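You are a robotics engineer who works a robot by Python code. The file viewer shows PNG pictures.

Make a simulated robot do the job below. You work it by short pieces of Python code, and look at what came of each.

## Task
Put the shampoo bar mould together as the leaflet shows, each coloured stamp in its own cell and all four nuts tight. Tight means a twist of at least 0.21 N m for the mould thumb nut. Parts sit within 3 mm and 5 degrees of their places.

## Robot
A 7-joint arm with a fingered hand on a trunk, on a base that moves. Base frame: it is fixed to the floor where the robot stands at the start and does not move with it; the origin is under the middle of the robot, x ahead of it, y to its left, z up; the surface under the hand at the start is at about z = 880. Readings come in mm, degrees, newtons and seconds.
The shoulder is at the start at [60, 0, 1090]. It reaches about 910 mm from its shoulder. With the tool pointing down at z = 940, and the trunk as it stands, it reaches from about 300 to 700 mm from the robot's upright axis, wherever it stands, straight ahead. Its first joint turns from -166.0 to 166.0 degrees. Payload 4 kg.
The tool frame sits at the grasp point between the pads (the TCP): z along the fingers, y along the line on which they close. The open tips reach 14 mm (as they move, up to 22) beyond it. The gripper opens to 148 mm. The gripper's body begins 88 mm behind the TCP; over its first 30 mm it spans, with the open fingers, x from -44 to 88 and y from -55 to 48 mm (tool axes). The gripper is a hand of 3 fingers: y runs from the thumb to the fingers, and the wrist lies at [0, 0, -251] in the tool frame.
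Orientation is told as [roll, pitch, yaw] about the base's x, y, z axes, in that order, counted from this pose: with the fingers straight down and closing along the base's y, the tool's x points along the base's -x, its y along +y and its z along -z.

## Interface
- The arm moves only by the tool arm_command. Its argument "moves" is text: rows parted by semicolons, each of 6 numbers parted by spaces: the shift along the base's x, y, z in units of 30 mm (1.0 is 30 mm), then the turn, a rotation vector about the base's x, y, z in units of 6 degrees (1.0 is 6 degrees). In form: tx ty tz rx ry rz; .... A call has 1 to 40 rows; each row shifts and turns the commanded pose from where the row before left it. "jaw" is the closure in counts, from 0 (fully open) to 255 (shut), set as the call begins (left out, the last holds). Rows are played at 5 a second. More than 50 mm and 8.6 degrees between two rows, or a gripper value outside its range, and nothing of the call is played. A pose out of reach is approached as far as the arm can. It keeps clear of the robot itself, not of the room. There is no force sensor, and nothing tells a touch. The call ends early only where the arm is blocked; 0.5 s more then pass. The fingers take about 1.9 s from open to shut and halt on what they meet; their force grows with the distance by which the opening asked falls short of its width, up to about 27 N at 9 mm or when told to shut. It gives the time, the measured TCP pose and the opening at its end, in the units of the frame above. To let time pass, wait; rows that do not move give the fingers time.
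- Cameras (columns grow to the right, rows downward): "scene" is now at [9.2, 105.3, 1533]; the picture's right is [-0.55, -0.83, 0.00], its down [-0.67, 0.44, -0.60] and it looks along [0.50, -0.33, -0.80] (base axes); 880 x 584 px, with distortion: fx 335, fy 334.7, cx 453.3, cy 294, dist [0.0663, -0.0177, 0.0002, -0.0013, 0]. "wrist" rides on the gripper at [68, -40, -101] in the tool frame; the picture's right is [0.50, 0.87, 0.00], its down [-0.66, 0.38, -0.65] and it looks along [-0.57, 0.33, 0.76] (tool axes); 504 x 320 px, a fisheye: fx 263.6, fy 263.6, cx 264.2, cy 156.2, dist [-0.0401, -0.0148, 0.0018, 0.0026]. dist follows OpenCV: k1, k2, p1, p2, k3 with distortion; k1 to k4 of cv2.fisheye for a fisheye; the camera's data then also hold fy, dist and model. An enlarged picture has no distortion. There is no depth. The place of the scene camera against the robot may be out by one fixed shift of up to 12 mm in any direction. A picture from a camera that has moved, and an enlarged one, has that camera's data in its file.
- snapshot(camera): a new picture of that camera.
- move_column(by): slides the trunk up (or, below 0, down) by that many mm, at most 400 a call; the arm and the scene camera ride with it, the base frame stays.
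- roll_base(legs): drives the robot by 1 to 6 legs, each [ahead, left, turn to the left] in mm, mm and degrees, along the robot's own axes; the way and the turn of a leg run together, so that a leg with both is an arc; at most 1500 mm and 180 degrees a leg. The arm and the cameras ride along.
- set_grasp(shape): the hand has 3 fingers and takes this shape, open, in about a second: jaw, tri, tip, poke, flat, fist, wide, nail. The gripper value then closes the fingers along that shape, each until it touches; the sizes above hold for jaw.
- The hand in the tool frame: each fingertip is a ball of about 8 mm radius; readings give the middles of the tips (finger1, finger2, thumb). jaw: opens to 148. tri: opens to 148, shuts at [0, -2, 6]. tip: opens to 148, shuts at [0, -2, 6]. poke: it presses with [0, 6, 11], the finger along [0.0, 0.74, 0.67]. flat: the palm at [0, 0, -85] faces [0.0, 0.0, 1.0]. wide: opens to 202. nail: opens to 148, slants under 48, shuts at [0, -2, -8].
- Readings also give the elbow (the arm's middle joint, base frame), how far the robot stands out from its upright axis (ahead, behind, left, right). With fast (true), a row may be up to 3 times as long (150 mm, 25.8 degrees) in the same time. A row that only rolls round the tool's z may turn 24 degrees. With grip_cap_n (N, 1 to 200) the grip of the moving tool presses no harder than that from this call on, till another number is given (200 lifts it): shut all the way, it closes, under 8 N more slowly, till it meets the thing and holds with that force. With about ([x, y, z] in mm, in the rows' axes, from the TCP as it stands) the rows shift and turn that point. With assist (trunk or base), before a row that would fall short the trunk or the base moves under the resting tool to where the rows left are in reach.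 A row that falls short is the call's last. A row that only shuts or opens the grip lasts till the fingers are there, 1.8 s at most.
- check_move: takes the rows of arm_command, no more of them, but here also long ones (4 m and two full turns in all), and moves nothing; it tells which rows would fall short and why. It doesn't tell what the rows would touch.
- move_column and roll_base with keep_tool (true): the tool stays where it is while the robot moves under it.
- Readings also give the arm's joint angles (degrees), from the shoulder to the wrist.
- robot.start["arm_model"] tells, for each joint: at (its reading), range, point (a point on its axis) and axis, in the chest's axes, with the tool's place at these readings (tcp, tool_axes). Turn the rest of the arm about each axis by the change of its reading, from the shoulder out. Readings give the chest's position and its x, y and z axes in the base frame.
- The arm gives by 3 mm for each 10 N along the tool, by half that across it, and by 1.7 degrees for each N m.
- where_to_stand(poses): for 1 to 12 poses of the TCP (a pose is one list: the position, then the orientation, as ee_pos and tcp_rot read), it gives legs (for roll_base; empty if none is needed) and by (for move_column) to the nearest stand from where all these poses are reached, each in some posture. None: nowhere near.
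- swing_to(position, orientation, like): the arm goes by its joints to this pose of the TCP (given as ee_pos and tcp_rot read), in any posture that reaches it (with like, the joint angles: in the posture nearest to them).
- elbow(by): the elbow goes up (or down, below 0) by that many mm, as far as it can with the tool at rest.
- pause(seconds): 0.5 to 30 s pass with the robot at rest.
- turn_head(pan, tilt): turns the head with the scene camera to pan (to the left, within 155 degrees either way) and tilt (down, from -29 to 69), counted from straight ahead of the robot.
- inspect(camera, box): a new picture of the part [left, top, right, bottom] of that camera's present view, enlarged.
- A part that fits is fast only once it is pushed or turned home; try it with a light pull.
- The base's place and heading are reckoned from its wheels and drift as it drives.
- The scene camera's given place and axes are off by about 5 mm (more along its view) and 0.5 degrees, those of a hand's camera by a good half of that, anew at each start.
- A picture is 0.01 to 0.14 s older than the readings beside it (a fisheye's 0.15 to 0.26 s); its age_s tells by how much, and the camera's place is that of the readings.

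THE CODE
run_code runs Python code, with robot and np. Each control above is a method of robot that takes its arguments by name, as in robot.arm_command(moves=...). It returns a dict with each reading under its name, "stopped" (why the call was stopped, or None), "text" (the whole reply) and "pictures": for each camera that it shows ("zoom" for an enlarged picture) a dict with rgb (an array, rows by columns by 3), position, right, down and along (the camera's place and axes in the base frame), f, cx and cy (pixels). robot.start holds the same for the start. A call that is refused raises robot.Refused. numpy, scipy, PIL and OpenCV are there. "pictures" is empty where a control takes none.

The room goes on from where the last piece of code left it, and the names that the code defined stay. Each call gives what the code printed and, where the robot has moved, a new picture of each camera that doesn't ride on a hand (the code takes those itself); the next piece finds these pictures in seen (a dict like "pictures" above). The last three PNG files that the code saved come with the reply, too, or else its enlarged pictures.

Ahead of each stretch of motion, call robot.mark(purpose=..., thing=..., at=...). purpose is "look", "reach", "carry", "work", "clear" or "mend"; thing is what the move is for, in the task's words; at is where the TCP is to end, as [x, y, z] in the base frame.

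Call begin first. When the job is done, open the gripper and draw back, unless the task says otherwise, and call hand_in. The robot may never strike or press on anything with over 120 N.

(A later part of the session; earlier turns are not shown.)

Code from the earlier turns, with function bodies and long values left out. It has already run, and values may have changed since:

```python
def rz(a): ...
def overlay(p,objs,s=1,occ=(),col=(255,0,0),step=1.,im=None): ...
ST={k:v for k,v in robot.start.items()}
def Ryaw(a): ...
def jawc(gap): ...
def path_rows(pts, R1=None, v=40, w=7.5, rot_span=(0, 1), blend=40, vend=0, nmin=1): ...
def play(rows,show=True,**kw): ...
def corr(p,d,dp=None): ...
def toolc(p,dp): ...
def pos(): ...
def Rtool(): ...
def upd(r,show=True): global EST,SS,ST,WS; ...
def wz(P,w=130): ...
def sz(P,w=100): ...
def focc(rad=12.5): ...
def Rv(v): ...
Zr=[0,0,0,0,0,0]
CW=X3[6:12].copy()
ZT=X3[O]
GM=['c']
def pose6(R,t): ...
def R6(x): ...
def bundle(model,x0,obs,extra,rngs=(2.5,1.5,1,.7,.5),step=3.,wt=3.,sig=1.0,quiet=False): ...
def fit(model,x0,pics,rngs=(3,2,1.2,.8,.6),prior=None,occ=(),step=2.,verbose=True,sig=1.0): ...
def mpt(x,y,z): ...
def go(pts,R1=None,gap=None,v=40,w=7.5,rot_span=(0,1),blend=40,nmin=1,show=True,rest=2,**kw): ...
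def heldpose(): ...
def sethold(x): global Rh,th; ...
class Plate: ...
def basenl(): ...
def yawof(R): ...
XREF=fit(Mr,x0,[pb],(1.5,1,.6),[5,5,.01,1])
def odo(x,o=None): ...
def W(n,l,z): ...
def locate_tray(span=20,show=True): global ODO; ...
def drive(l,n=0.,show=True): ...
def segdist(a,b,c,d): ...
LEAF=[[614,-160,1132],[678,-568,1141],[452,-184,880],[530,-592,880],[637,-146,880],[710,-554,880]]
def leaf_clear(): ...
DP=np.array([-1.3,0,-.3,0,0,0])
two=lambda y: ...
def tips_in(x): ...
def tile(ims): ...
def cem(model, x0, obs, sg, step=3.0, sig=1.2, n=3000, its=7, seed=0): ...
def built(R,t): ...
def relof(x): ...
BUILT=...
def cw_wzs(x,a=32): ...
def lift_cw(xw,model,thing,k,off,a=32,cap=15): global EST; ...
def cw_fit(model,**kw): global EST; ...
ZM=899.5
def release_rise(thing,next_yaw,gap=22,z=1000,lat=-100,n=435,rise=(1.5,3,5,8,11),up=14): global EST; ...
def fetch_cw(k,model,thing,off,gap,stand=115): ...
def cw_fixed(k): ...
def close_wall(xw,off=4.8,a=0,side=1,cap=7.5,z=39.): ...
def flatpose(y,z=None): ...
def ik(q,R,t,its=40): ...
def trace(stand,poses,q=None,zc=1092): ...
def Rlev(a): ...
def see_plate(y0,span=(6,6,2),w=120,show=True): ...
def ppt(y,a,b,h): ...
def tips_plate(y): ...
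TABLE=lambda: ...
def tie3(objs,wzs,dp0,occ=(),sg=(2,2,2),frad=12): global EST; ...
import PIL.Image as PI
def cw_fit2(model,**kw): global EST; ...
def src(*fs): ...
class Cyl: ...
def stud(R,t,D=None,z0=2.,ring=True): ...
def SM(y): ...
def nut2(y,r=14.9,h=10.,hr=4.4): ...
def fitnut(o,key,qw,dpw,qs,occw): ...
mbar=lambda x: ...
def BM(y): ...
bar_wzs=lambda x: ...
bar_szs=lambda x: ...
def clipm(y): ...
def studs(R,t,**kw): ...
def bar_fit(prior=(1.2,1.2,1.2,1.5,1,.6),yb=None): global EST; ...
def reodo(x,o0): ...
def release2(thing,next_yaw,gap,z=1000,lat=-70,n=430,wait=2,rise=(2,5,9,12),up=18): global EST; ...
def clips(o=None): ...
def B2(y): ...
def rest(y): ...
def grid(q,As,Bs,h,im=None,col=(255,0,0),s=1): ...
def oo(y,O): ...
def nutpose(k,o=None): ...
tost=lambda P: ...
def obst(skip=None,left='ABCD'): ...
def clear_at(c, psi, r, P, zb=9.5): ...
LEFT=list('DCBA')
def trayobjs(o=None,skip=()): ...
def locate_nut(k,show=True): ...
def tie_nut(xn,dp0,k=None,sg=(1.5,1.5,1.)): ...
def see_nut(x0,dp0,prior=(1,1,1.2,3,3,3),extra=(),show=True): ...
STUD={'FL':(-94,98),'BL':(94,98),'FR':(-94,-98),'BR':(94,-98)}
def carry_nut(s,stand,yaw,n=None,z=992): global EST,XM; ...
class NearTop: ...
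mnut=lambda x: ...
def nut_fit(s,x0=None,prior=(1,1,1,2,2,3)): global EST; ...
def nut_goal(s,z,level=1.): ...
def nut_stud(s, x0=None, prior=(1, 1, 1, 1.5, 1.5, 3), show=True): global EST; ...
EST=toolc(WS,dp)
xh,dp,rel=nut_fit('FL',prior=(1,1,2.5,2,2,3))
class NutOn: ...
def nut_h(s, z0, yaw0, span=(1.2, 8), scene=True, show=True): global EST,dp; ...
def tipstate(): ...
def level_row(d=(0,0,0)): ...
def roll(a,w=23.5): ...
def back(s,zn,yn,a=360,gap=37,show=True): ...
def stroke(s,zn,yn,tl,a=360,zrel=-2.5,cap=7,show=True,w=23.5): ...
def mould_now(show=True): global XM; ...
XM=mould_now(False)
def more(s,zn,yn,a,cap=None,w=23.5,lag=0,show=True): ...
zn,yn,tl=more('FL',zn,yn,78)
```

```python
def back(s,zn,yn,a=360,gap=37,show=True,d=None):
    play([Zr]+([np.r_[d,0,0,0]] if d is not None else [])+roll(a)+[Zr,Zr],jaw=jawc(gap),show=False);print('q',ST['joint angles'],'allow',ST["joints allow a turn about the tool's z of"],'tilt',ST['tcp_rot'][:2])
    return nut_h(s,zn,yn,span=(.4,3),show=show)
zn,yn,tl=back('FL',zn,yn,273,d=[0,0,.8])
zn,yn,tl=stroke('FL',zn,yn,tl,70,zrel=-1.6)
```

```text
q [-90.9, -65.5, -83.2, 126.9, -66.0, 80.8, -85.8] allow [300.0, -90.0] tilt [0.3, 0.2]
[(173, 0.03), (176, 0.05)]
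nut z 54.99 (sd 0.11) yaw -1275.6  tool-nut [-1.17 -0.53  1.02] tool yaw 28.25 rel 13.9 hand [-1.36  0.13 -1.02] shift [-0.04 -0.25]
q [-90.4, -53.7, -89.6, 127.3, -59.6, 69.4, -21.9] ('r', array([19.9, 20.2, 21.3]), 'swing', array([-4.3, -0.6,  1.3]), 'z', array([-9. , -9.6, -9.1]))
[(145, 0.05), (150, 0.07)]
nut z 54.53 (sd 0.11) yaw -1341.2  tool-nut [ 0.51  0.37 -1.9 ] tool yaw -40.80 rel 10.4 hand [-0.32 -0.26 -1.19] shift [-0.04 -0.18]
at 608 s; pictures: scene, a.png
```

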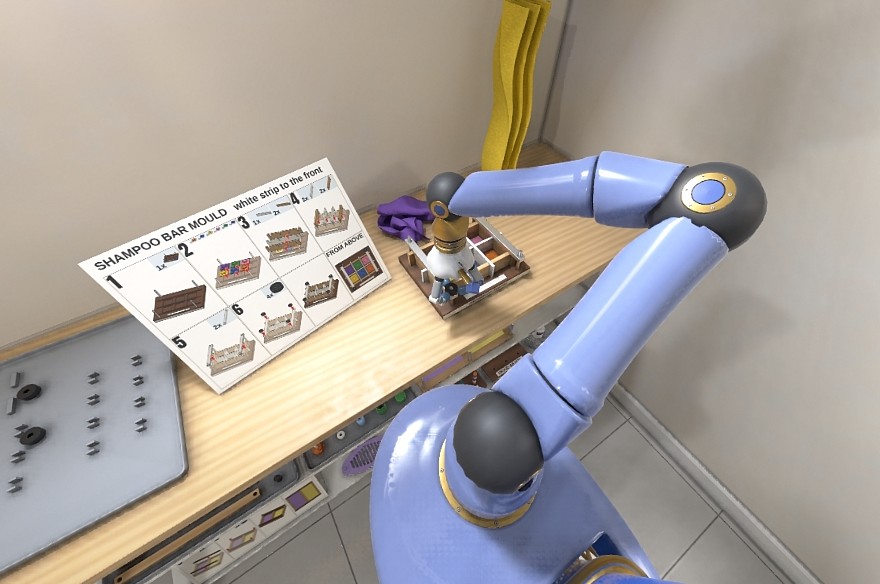

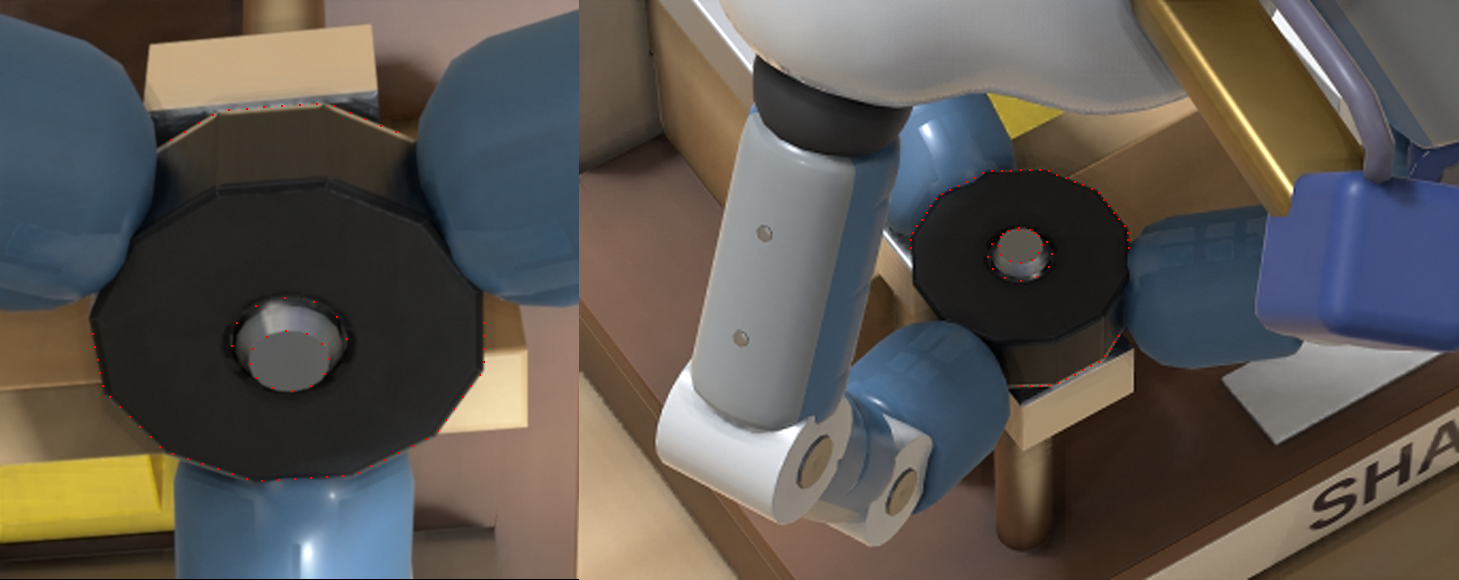

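```python
zn,yn,tl=more('FL',zn,yn,44)
```

```text
turned 44.08 q7 15.9 ('r', array([19.9, 20.2, 21.3]), 'swing', array([-4.3, -0.6,  1.3]), 'z', array([-9. , -9.6, -9.1])) None
[(146, 0.06), (128, 0.07)]
nut z 54.43 (sd 0.11) yaw -1385.0  tool-nut [ 1.07 -0.04 -1.73] tool yaw -84.67 rel 10.4 hand [-0.19 -1.2  -0.68] shift [-0.01 -0.15]
at 609 s; pictures: scene, a.png
```

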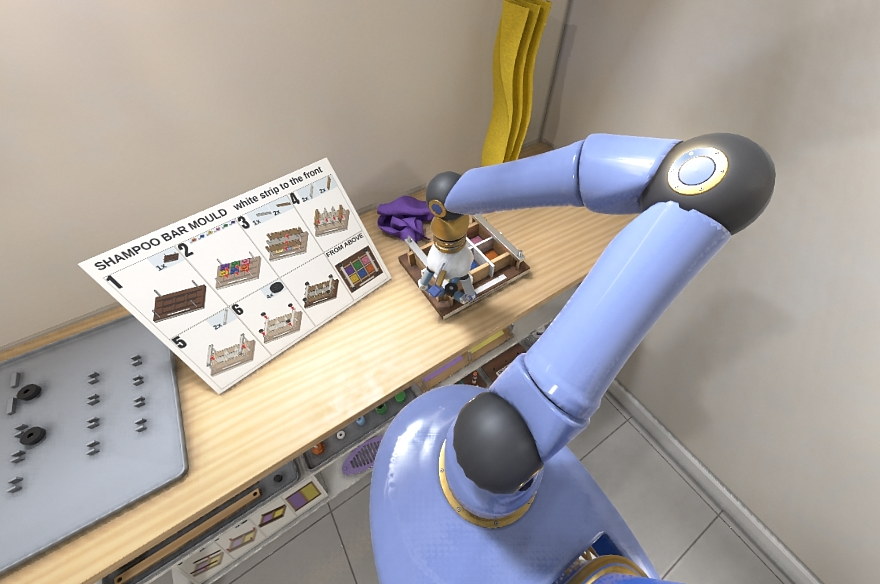

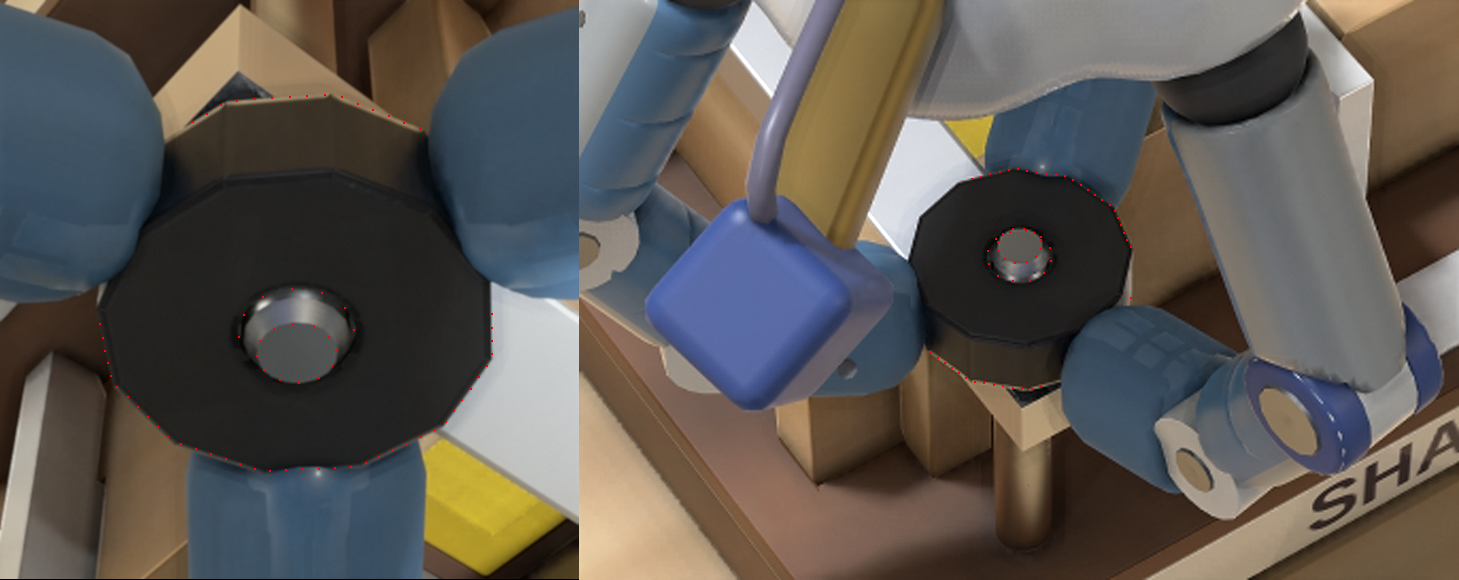

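```python
for i in range(3):
    rel0=(yawof(Rtool())-yn)%30
    zn,yn,tl=more('FL',zn,yn,46);rel=(yawof(Rtool())-yn)%30
    if abs(rel-rel0)>1.2: break
y=mould_now()
```

```text
turned 46.35 q7 53.3 ('r', array([19.3, 20.4, 21.3]), 'swing', array([-0.5, -3.6,  1.3]), 'z', array([-8.9, -9.2, -9.1])) None
[(145, 0.05), (31, 0.09)]
nut z 54.37 (sd 0.15) yaw -1430.1  tool-nut [ 0.99  0.27 -1.47] tool yaw -130.81 rel 9.3 hand [-1.23  0.63 -0.48] shift [-0.1  -0.12]
turned 46.22 q7 89.4 ('r', array([20.4, 20.4, 21.3]), 'swing', array([-5.1, -3.6,  1.3]), 'z', array([-7.3, -9.2, -9.1])) None
[(144, 0.05), (149, 0.08)]
nut z 54.22 (sd 0.11) yaw -1474.3  tool-nut [ 0.25 -0.22 -1.55] tool yaw -176.82 rel 7.5 hand [-0.81 -1.14  0.03] shift [-0.11 -0.12]
mould moved [-0.03  0.07 -0.   -0.02]
at 611 s; pictures: scene, a.png, b.png
```

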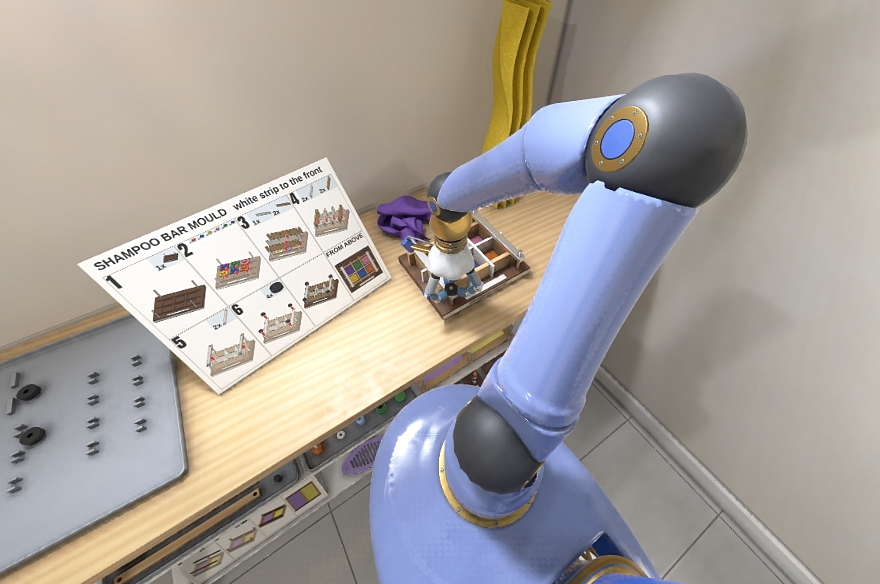

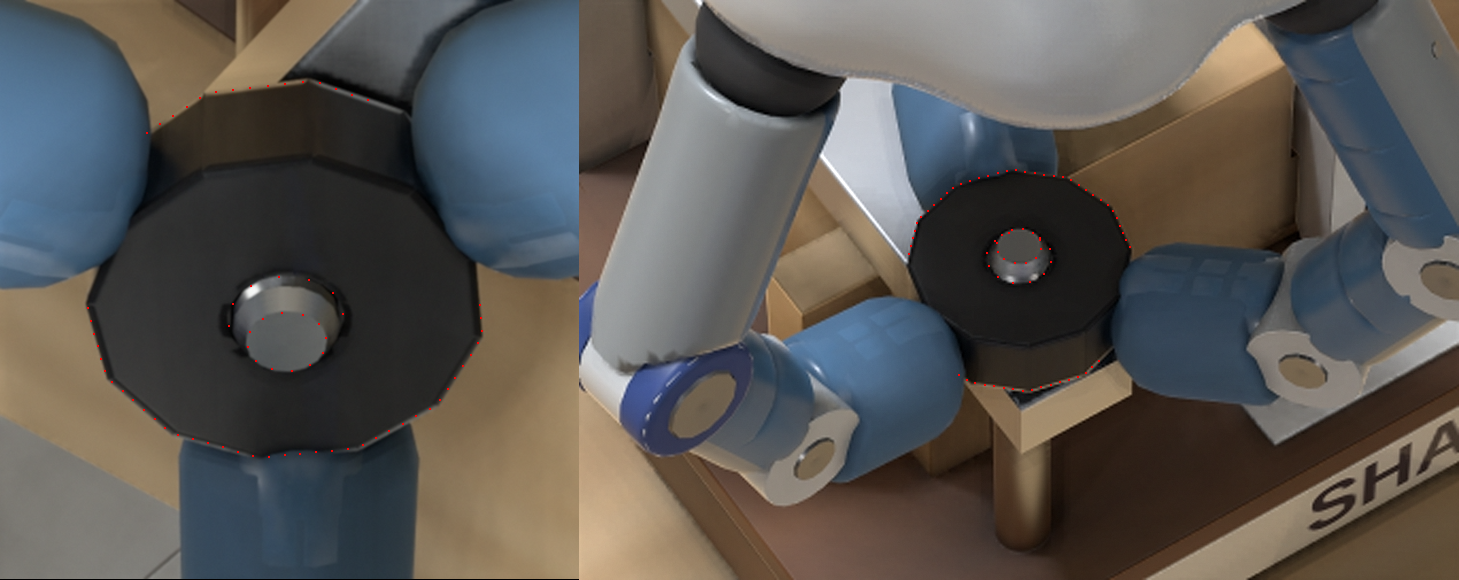

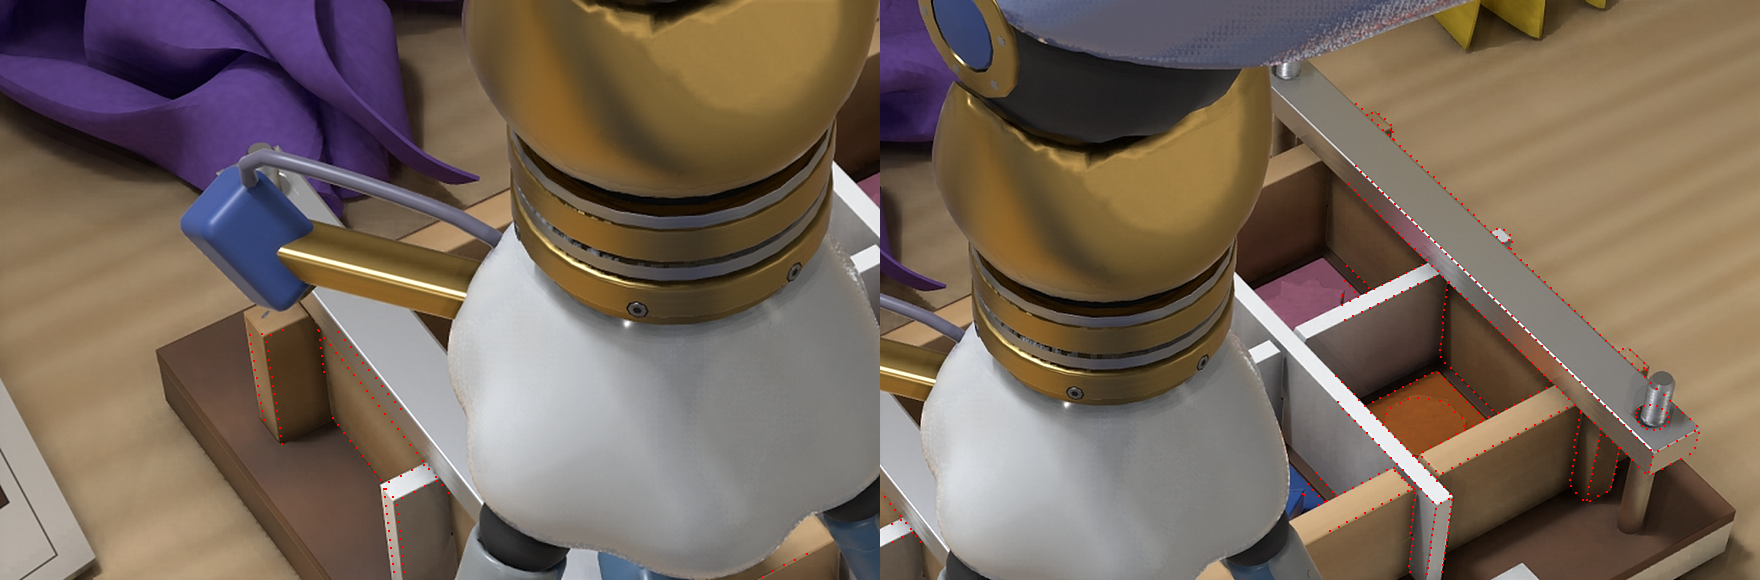

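```python
def bar_pitch(j,show=True,span=2.):
    # pitch of a bar about the cross wall's end
    f,r0=BUILT[j];R=rz(XM[3]);O_=focc(12)+[Plate()];others=[o for i,(g,x) in enumerate(BUILT) if i!=j for o in g(pose6(R@R6(x),XM[:3]+R@x[:3]))]
    def M(y):
        Rl=Rv([0,y[0],0])@rz(y[2]);e=np.array([-80. if y[0]<0 else 80.,0,0]);return mbar(pose6(R@Rl,XM[:3]+R@(r0[:3]+[y[3],y[1],0]+e-Rl@e)))
    ps=[sz(mpt(a,r0[1],48),60) for a in (60,-60)];pw=corr(wz(mpt(20,r0[1],48),120),CW,dp);obs=[((lambda y,q=q:q),O_+others) for q in ps+[pw]]
    y=cem(M,[-.01,0,0,0],obs,[span,.4,.2,.3],step=2.);y,sd=bundle(M,y,obs,lambda y:y/np.array([3,.6,.3,.5]),(.8,.5),1.5);print('bar pitch',y.round(2),'sd',sd.round(2))
    if show: tile([overlay(ps[0],M(y),1,O_+others,step=2.5),overlay(pw,M(y),1.15,O_+others,step=2.5)]).save('b.png')
    return y
y=bar_pitch(len(BUILT)-1)
```

```text
[(36, 1.07), (83, 1.03), (35, 1.31)]
bar pitch [-0.2  -0.34 -0.56  0.19] sd [0.23 0.13 0.11 0.46]
at 611 s; pictures: b.png
```

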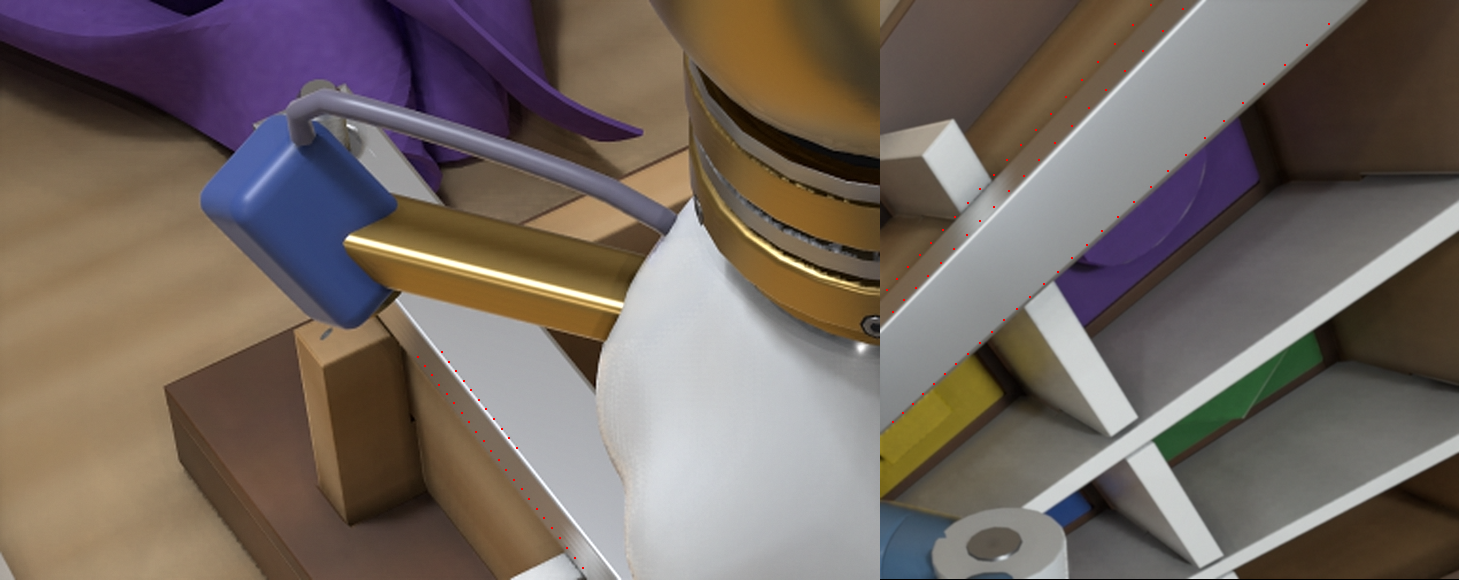

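```python
robot.mark(purpose='mend',thing='mould thumb nut',at=list(map(float,pos())))
play(roll(165)+[Zr,Zr],show=False);print(tipstate())
zn,yn,tl=nut_h('FL',zn+.53,yn+155,span=(.5,8));y=bar_pitch(len(BUILT)-1)
```

```text
('r', array([20.4, 20.4, 21.3]), 'swing', array([-0. , -3.6,  1.3]), 'z', array([-8.8, -9.2, -9.1]))
[(147, 0.08), (43, 0.07)]
nut z 54.68 (sd 0.15) yaw -1316.5  tool-nut [-0.21  0.1  -1.03] tool yaw -11.92 rel 14.5 hand [-1.2   0.21 -0.04] shift [-0.08 -0.13]
[(109, 0.07), (10, 0.1), (279, 0.08)]
bar pitch [ 0.2  -0.33  0.15  0.09] sd [0.08 0.03 0.03 0.12]
at 613 s; pictures: scene, a.png, b.png
```

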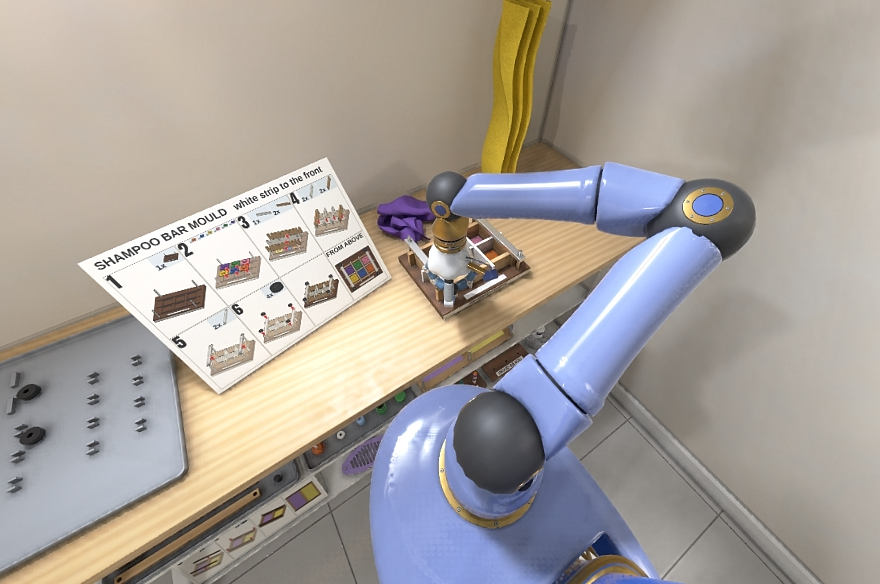

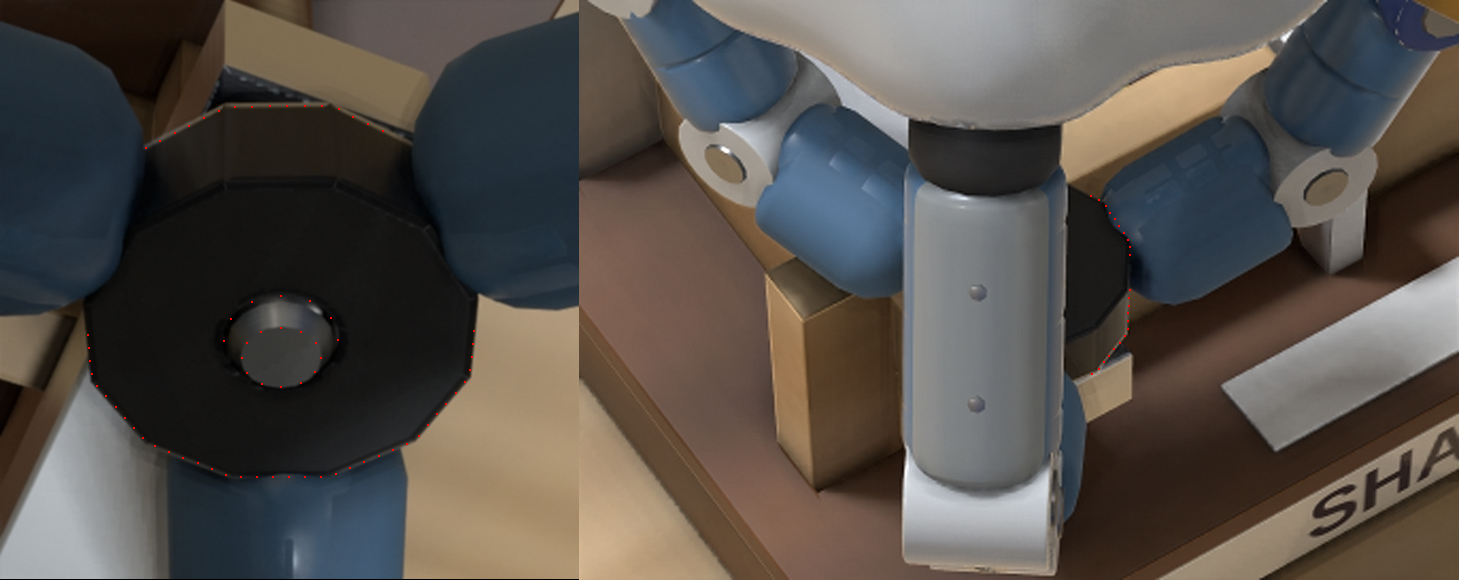

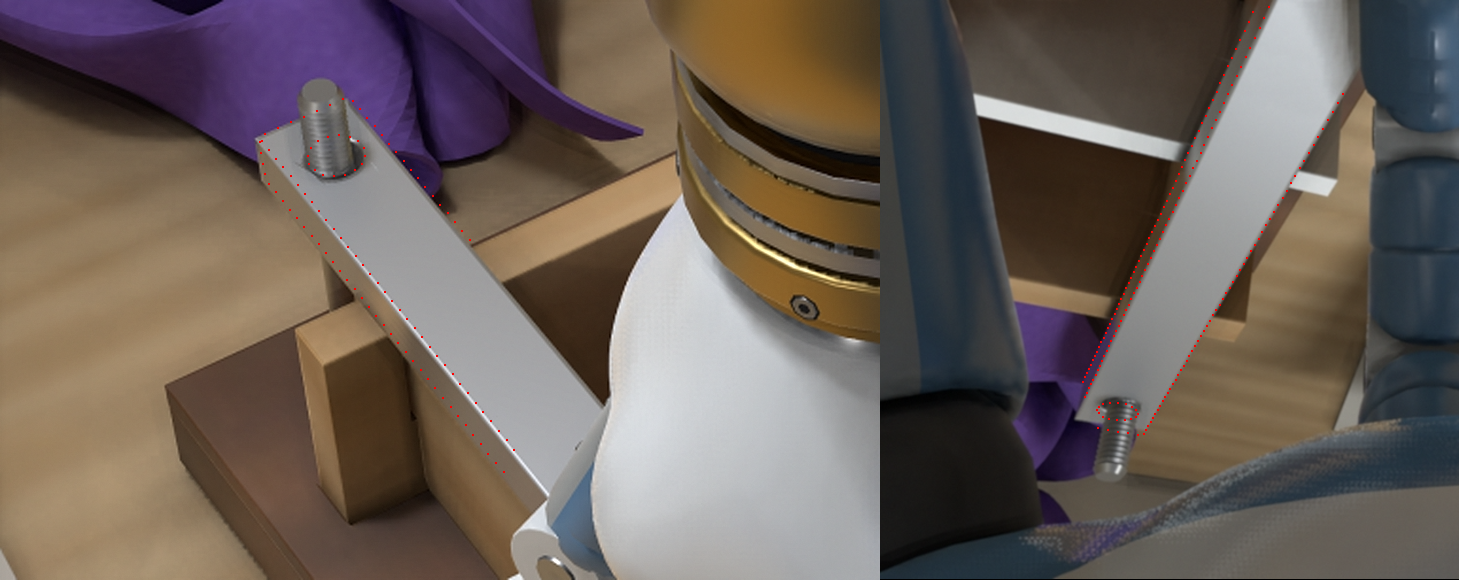

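```python
NST={'FL':(zn,yn-XM[3])}
def leave_nut(next_yaw,lat=-110,gap=40,n=430,z=1000):
    global EST
    p0=pos();q=W(n,basenl()[1]+lat,z);robot.mark(purpose='clear',thing='mould thumb nut',at=list(map(float,q)))
    R=Rtool();EST=(R,p0+[0,0,18]);a=next_yaw-yawof(R)
    rows=[Zr]+[[0,0,d,0,0,0] for d in (2,6,10)]+list(path_rows([EST[1]+[0,0,20],q],[0,0,a],v=22,w=8.3,blend=14))
    play(rows,jaw=jawc(gap),show=False);print(ST['joint angles'],ST['tcp_rot'])
leave_nut(55,n=425)
PI.fromarray(sz(mpt(0,60,45),110)['rgb']).save('a.png')
robot.mark(purpose='reach',thing='mould thumb nut',at=[*map(float,nutpose('C')[:2]),ZT+1.5])
drive(200);locate_tray(span=24);xn=locate_nut('C')
```

```text
[-103.3, -67.8, -79.2, 114.3, -65.6, 90.4, -110.2] [0.0, 0.3, 54.9]
t 622.5 pos [427.2, 28.2, 1001.2] cam [ 427.01   28.7  1000.35] rot [-0.1, 0.3, 55.3] [-0.05  0.26 55.43] gap 39.3 tips [[23.7, 14.2, -8.5], [-23.9, 14.2, -8.4], [-0.1, -28.6, -8.1]] 
 q [-103.2, -67.8, -79.2, 114.4, -65.7, 90.3, -110.1] base [1.2, 179.5, -4.5] chest [3.1, 175.4, 1102.2] stop None
drift [-15.67 -19.43   3.27] robot at [  1.61 195.72] heading 0.5341895399224716
[]
fit [534.17  25.58   7.64] sd [2. 2. 5.]
shift [0. 0. 0.]
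at 623 s; pictures: scene, a.png, c.png, b.png
```

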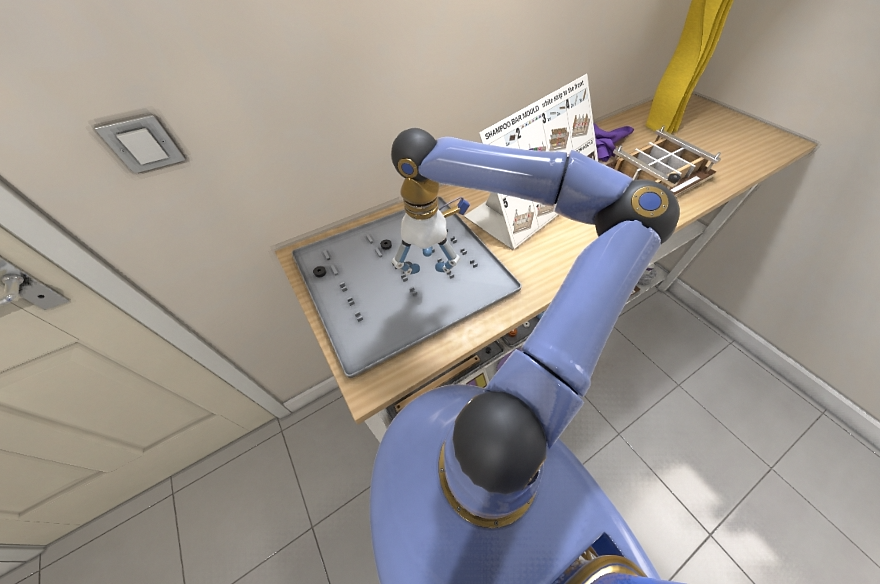

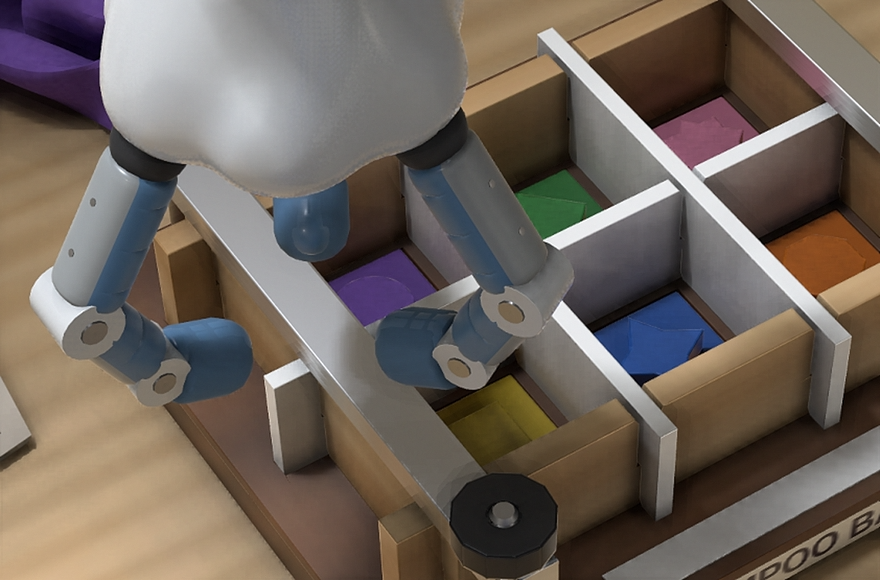

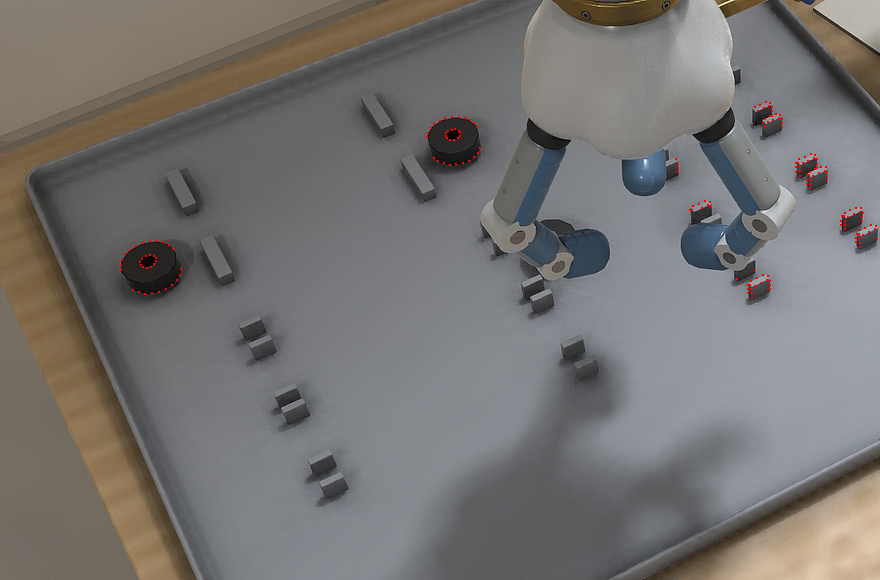

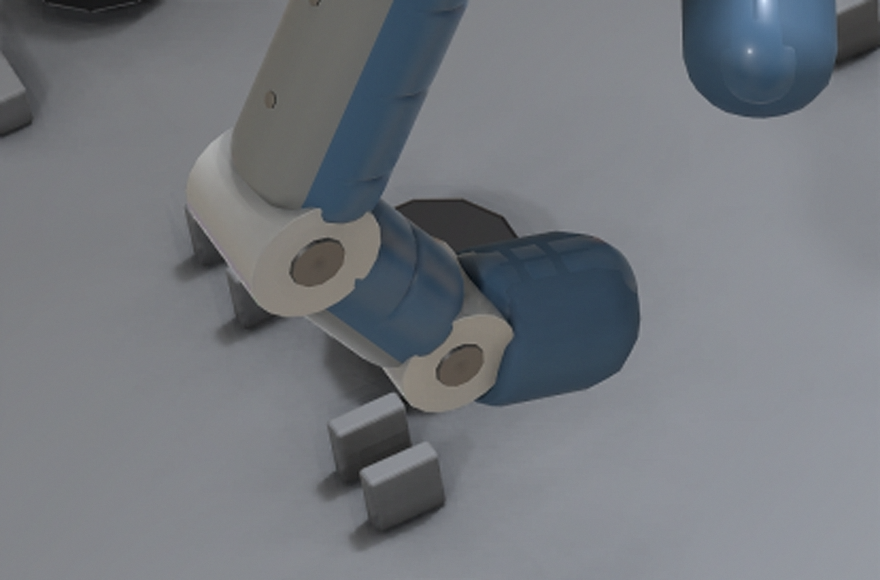

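```python
def reach_nut(k,xn,psi,gap=40):
    global EST,dp
    EST=toolc(WS,DP);t=np.r_[xn[:2],ZT+14];go([t+[0,0,40],t],Ryaw(psi),gap=gap,v=24,blend=28,rot_span=(0,.75))
    dp=tie_nut(xn,DP,k);print('tool',pos()-np.r_[xn[:2],ZT]);PI.fromarray(sz(xn[:3]+[0,0,10],60)['rgb']).save('b.png');leaf_clear()
def lift_nut(k,xn,z=1.6):
    global EST
    go([np.r_[xn[:2],ZT+z]],None,v=5,rest=1,show=False)
    play([Zr]*4,jaw=255,grip_cap_n=5);EST=toolc(WS,dp);print(tips_in(xn));sethold(xn)
    LEFT.remove(k);robot.mark(purpose='carry',thing='mould thumb nut',at=list(map(float,pos()+[0,0,30])))
    play([[0,0,d,0,0,0] for d in (3,7,8,8,4)]+[Zr,Zr],jaw=255,grip_cap_n=6);EST=toolc(WS,dp)
    return see_nut(heldpose(),dp)
reach_nut('C',xn,55.5)
```

```text
t 625.6 pos [536.8, 25.5, 896.2] cam [536.18  25.59 896.85] rot [-0.1, 0.3, 55.3] [-0.12  0.23 55.47] gap 39.3 tips [[23.7, 14.2, -8.5], [-23.9, 14.2, -8.4], [-0.1, -28.6, -8.1]] 
 q [-122.2, -69.1, -103.0, 95.6, -70.0, 76.1, -116.9] base [1.2, 179.3, -4.5] chest [1.9, 175.0, 1101.2] stop None
[(70, 0.08), (70, 0.12)]
hand [-0.46 -0.23  0.42  0.02 -0.01  0.  ] sd [0.06 0.19 0.27]
tool [ 1.55 -0.22 14.91]
axis distance to leaflet: forearm 251 hand 256 camera 174
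at 626 s; pictures: scene, a.png, b.png
```

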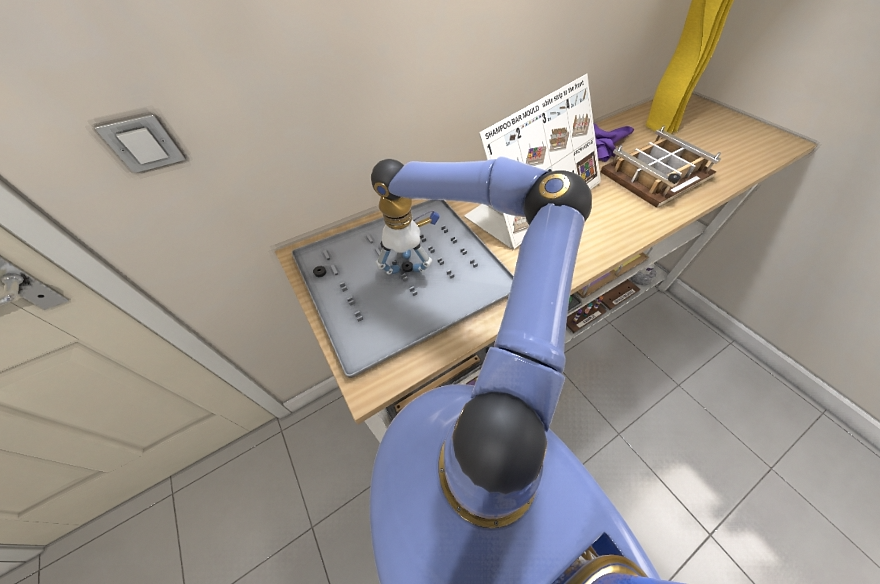

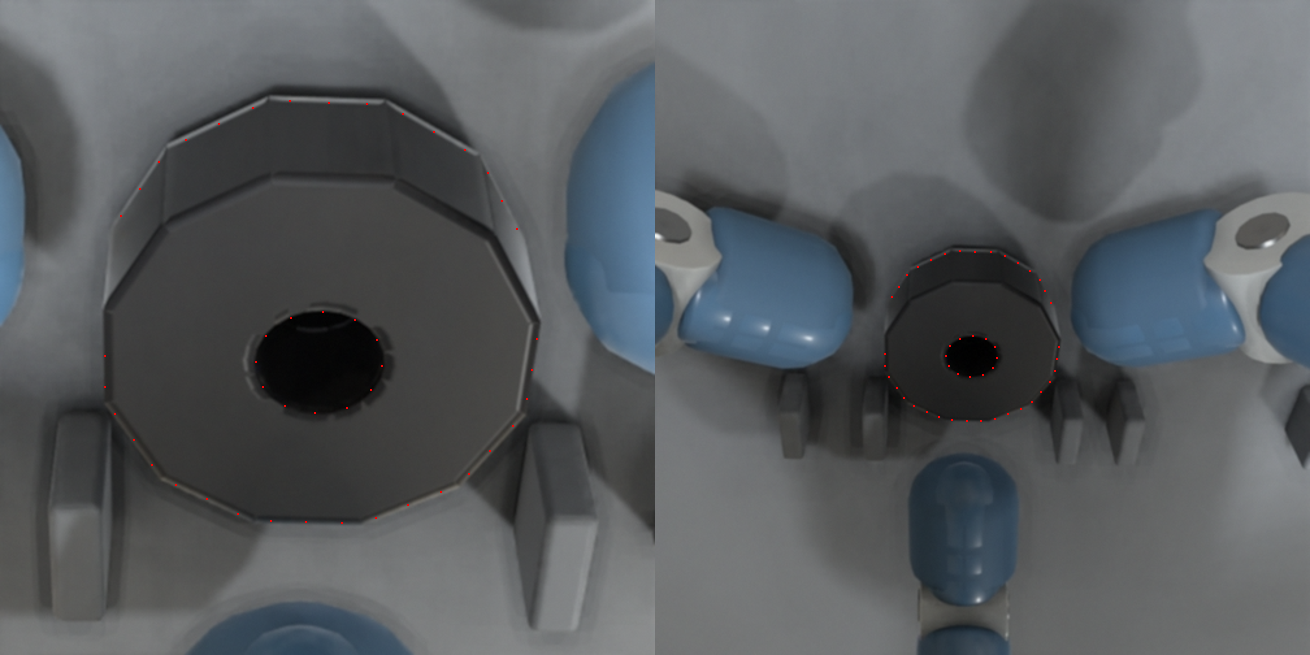

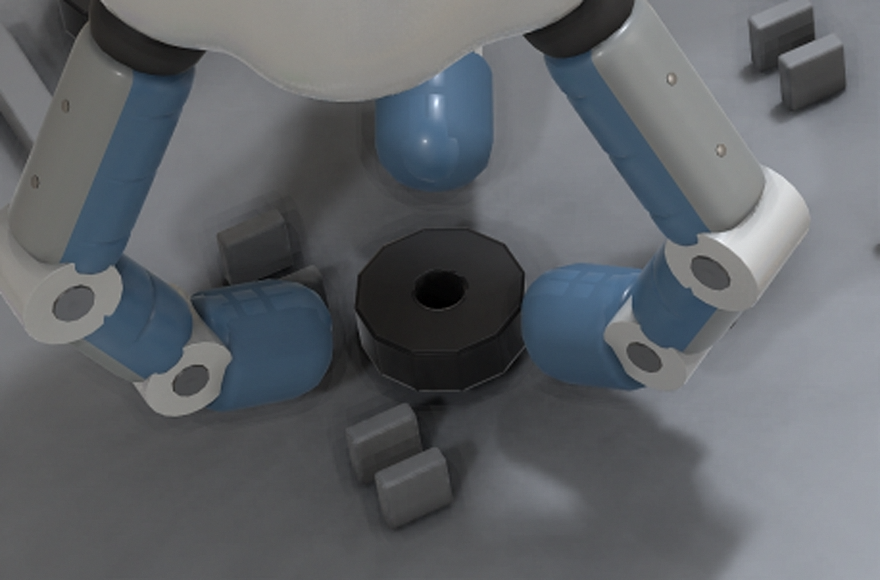

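```python
xh,dp=lift_nut('C',xn)
XM=odo(XREF);Lf=[W(*p) for p in LEAF];print(LEAF)
for s in('BL',):
    c=mpt(*STUD[s],56)
    print(min((round(min(segdist(c+Ryaw(a)@[78,-45,-114],c+Ryaw(a)@[78,-45,-115],Lf[i],Lf[j]) for i,j in [(0,1),(0,2),(1,3),(0,4),(1,5)])),a) for a in range(0,360,5)))
```

```text
t 628.3 pos [535.7, 25.8, 882.6] cam [534.43  27.07 883.51] rot [-0.1, 0.3, 55.3] [-0.02  0.23 55.39] gap 27.4 tips [[16.8, 9.8, -8.9], [-17.3, 10.2, -8.9], [0.9, -21.9, -9.3]] 
 q [-122.3, -70.0, -104.2, 96.3, -71.2, 74.8, -116.3] base [1.2, 179.3, -4.5] chest [1.9, 175.0, 1101.2] stop None
[[-18.6, -4.5, 6.5], [4.1, 21.0, 6.4], [15.6, -14.1, 6.9]]
t 629.8 pos [535.5, 25.4, 912.8] cam [534.38  26.07 911.36] rot [-0.1, 0.3, 55.3] [-0.14  0.29 55.44] gap 26.1 tips [[16.8, 9.8, -8.9], [-17.3, 10.2, -8.9], [-0.9, -21.7, -8.4]] 
 q [-121.7, -67.6, -101.7, 95.7, -68.6, 77.2, -117.2] base [1.2, 179.3, -4.5] chest [1.9, 175.0, 1101.2] stop None
[(57, 0.03), (54, 0.06)]
part [535.12  25.8  914.72   1.07   0.72   8.42] 
hand [-0.32 -0.19  0.48  0.01 -0.01  0.  ] in tool [-0.52 -0.92 -2.89] [-1.57 -0.15 47.02] 
tips in part [[-19.7, -5.2, 6.0], [3.3, 20.0, 5.5], [15.4, -13.7, 6.0]]
[[614, -160, 1132], [678, -568, 1141], [452, -184, 880], [530, -592, 880], [637, -146, 880], [710, -554, 880]]
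(31, 195)
at 630 s; pictures: scene, a.png, b.png
```

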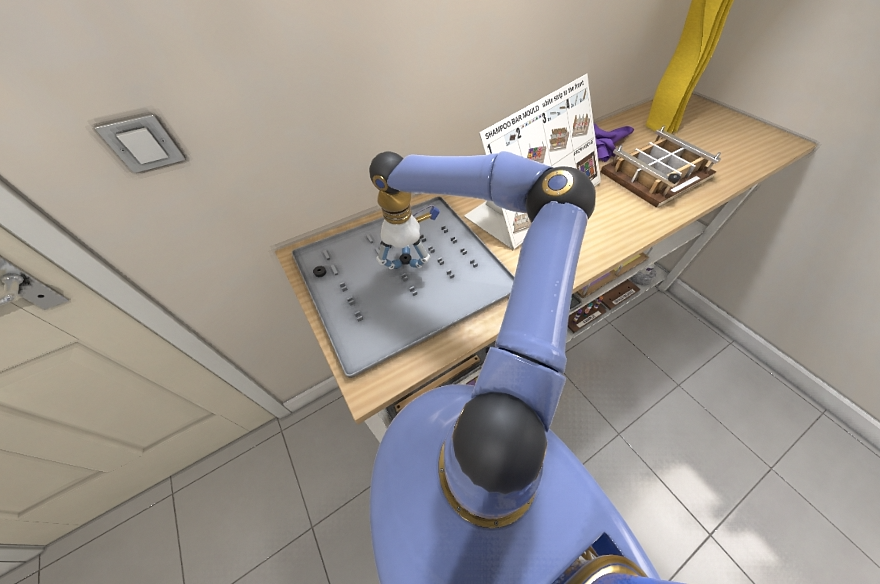

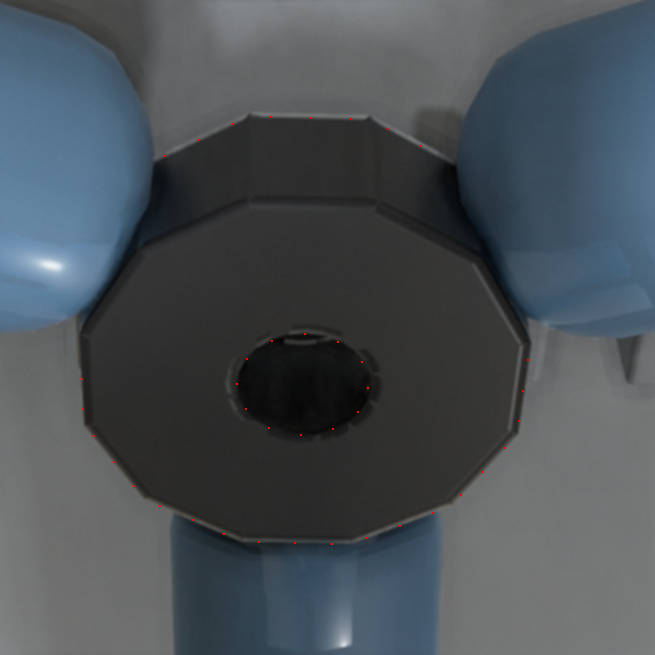

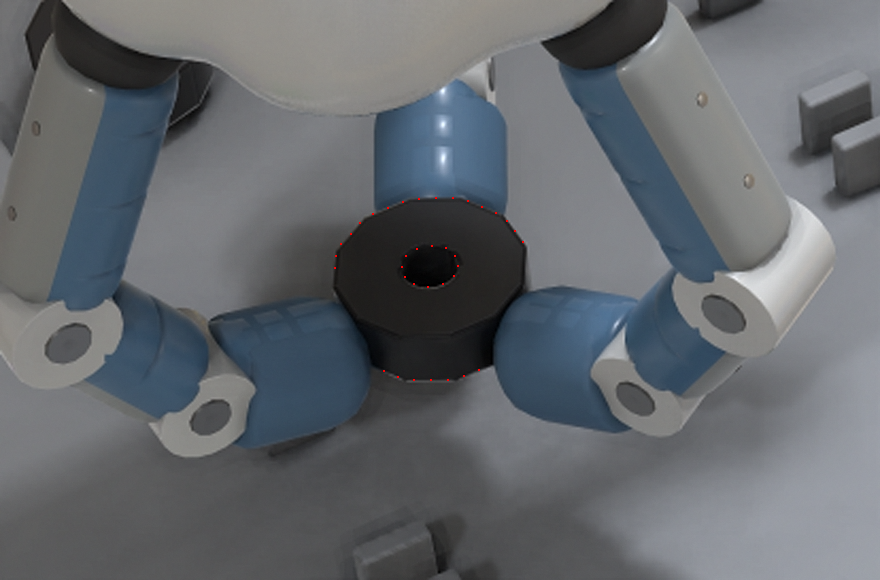

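```python
def camdist(c,a):
    Lf=[W(*p) for p in LEAF];p=c+Ryaw(a)@[78,-45,-114]
    return round(min(segdist(p,p+[0,0,.5],Lf[i],Lf[j]) for i,j in [(0,1),(0,2),(1,3),(0,4),(1,5)]))
print([(a,camdist(mpt(94,98,56),a)) for a in range(-240,-90,10)])
xh,dp=carry_nut('BL',-560,85,n=430);print(relof(xh),ST["joints allow a turn about the tool's z of"],ST['elbow'])
```

```text
[(-240, 129), (-230, 115), (-220, 100), (-210, 84), (-200, 69), (-190, 54), (-180, 41), (-170, 32), (-160, 32), (-150, 40), (-140, 52), (-130, 65), (-120, 79), (-110, 92), (-100, 105)]
26.1 [-100.8, -60.8, -83.8, 116.1, -60.8, 82.4, -138.4]
t 637.1 pos [360.2, -739.9, 993.5] cam [ 359.21 -740.2   993.11] rot [0.2, -0.2, 80.7] [ 0.31 -0.41 80.66] gap 25.9 tips [[17.1, 9.4, -9.1], [-18.2, 8.4, -9.3], [-0.9, -21.7, -8.4]] 
 q [-101.0, -60.9, -83.9, 115.9, -60.7, 82.5, -138.4] base [-61.6, -592.7, -4.3] chest [-60.1, -597.3, 1101.7] stop None
mould [ 381.17 -824.16  899.4    -5.15] drift [ -7.16 -20.23   3.01] robot at [   0.47 -579.49]
[(58, 0.06), (54, 0.04)]
part [ 359.75 -739.87  996.23    0.63    1.61   34.  ] 
hand [-0.84  0.55 -0.17  0.    0.01 -0.  ] in tool [-0.03 -1.38 -3.31] [-1.28  0.61 46.66] 
tips in part [[-19.7, -5.0, 5.5], [5.3, 20.0, 5.8], [15.3, -13.2, 5.6]]
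[-28.9   82.03  96.83   0.48   1.66  39.15] [350.0, -40.0] [70.6, -890.2, 1267.2]
at 637 s; pictures: scene, c.png, a.png, b.png
```

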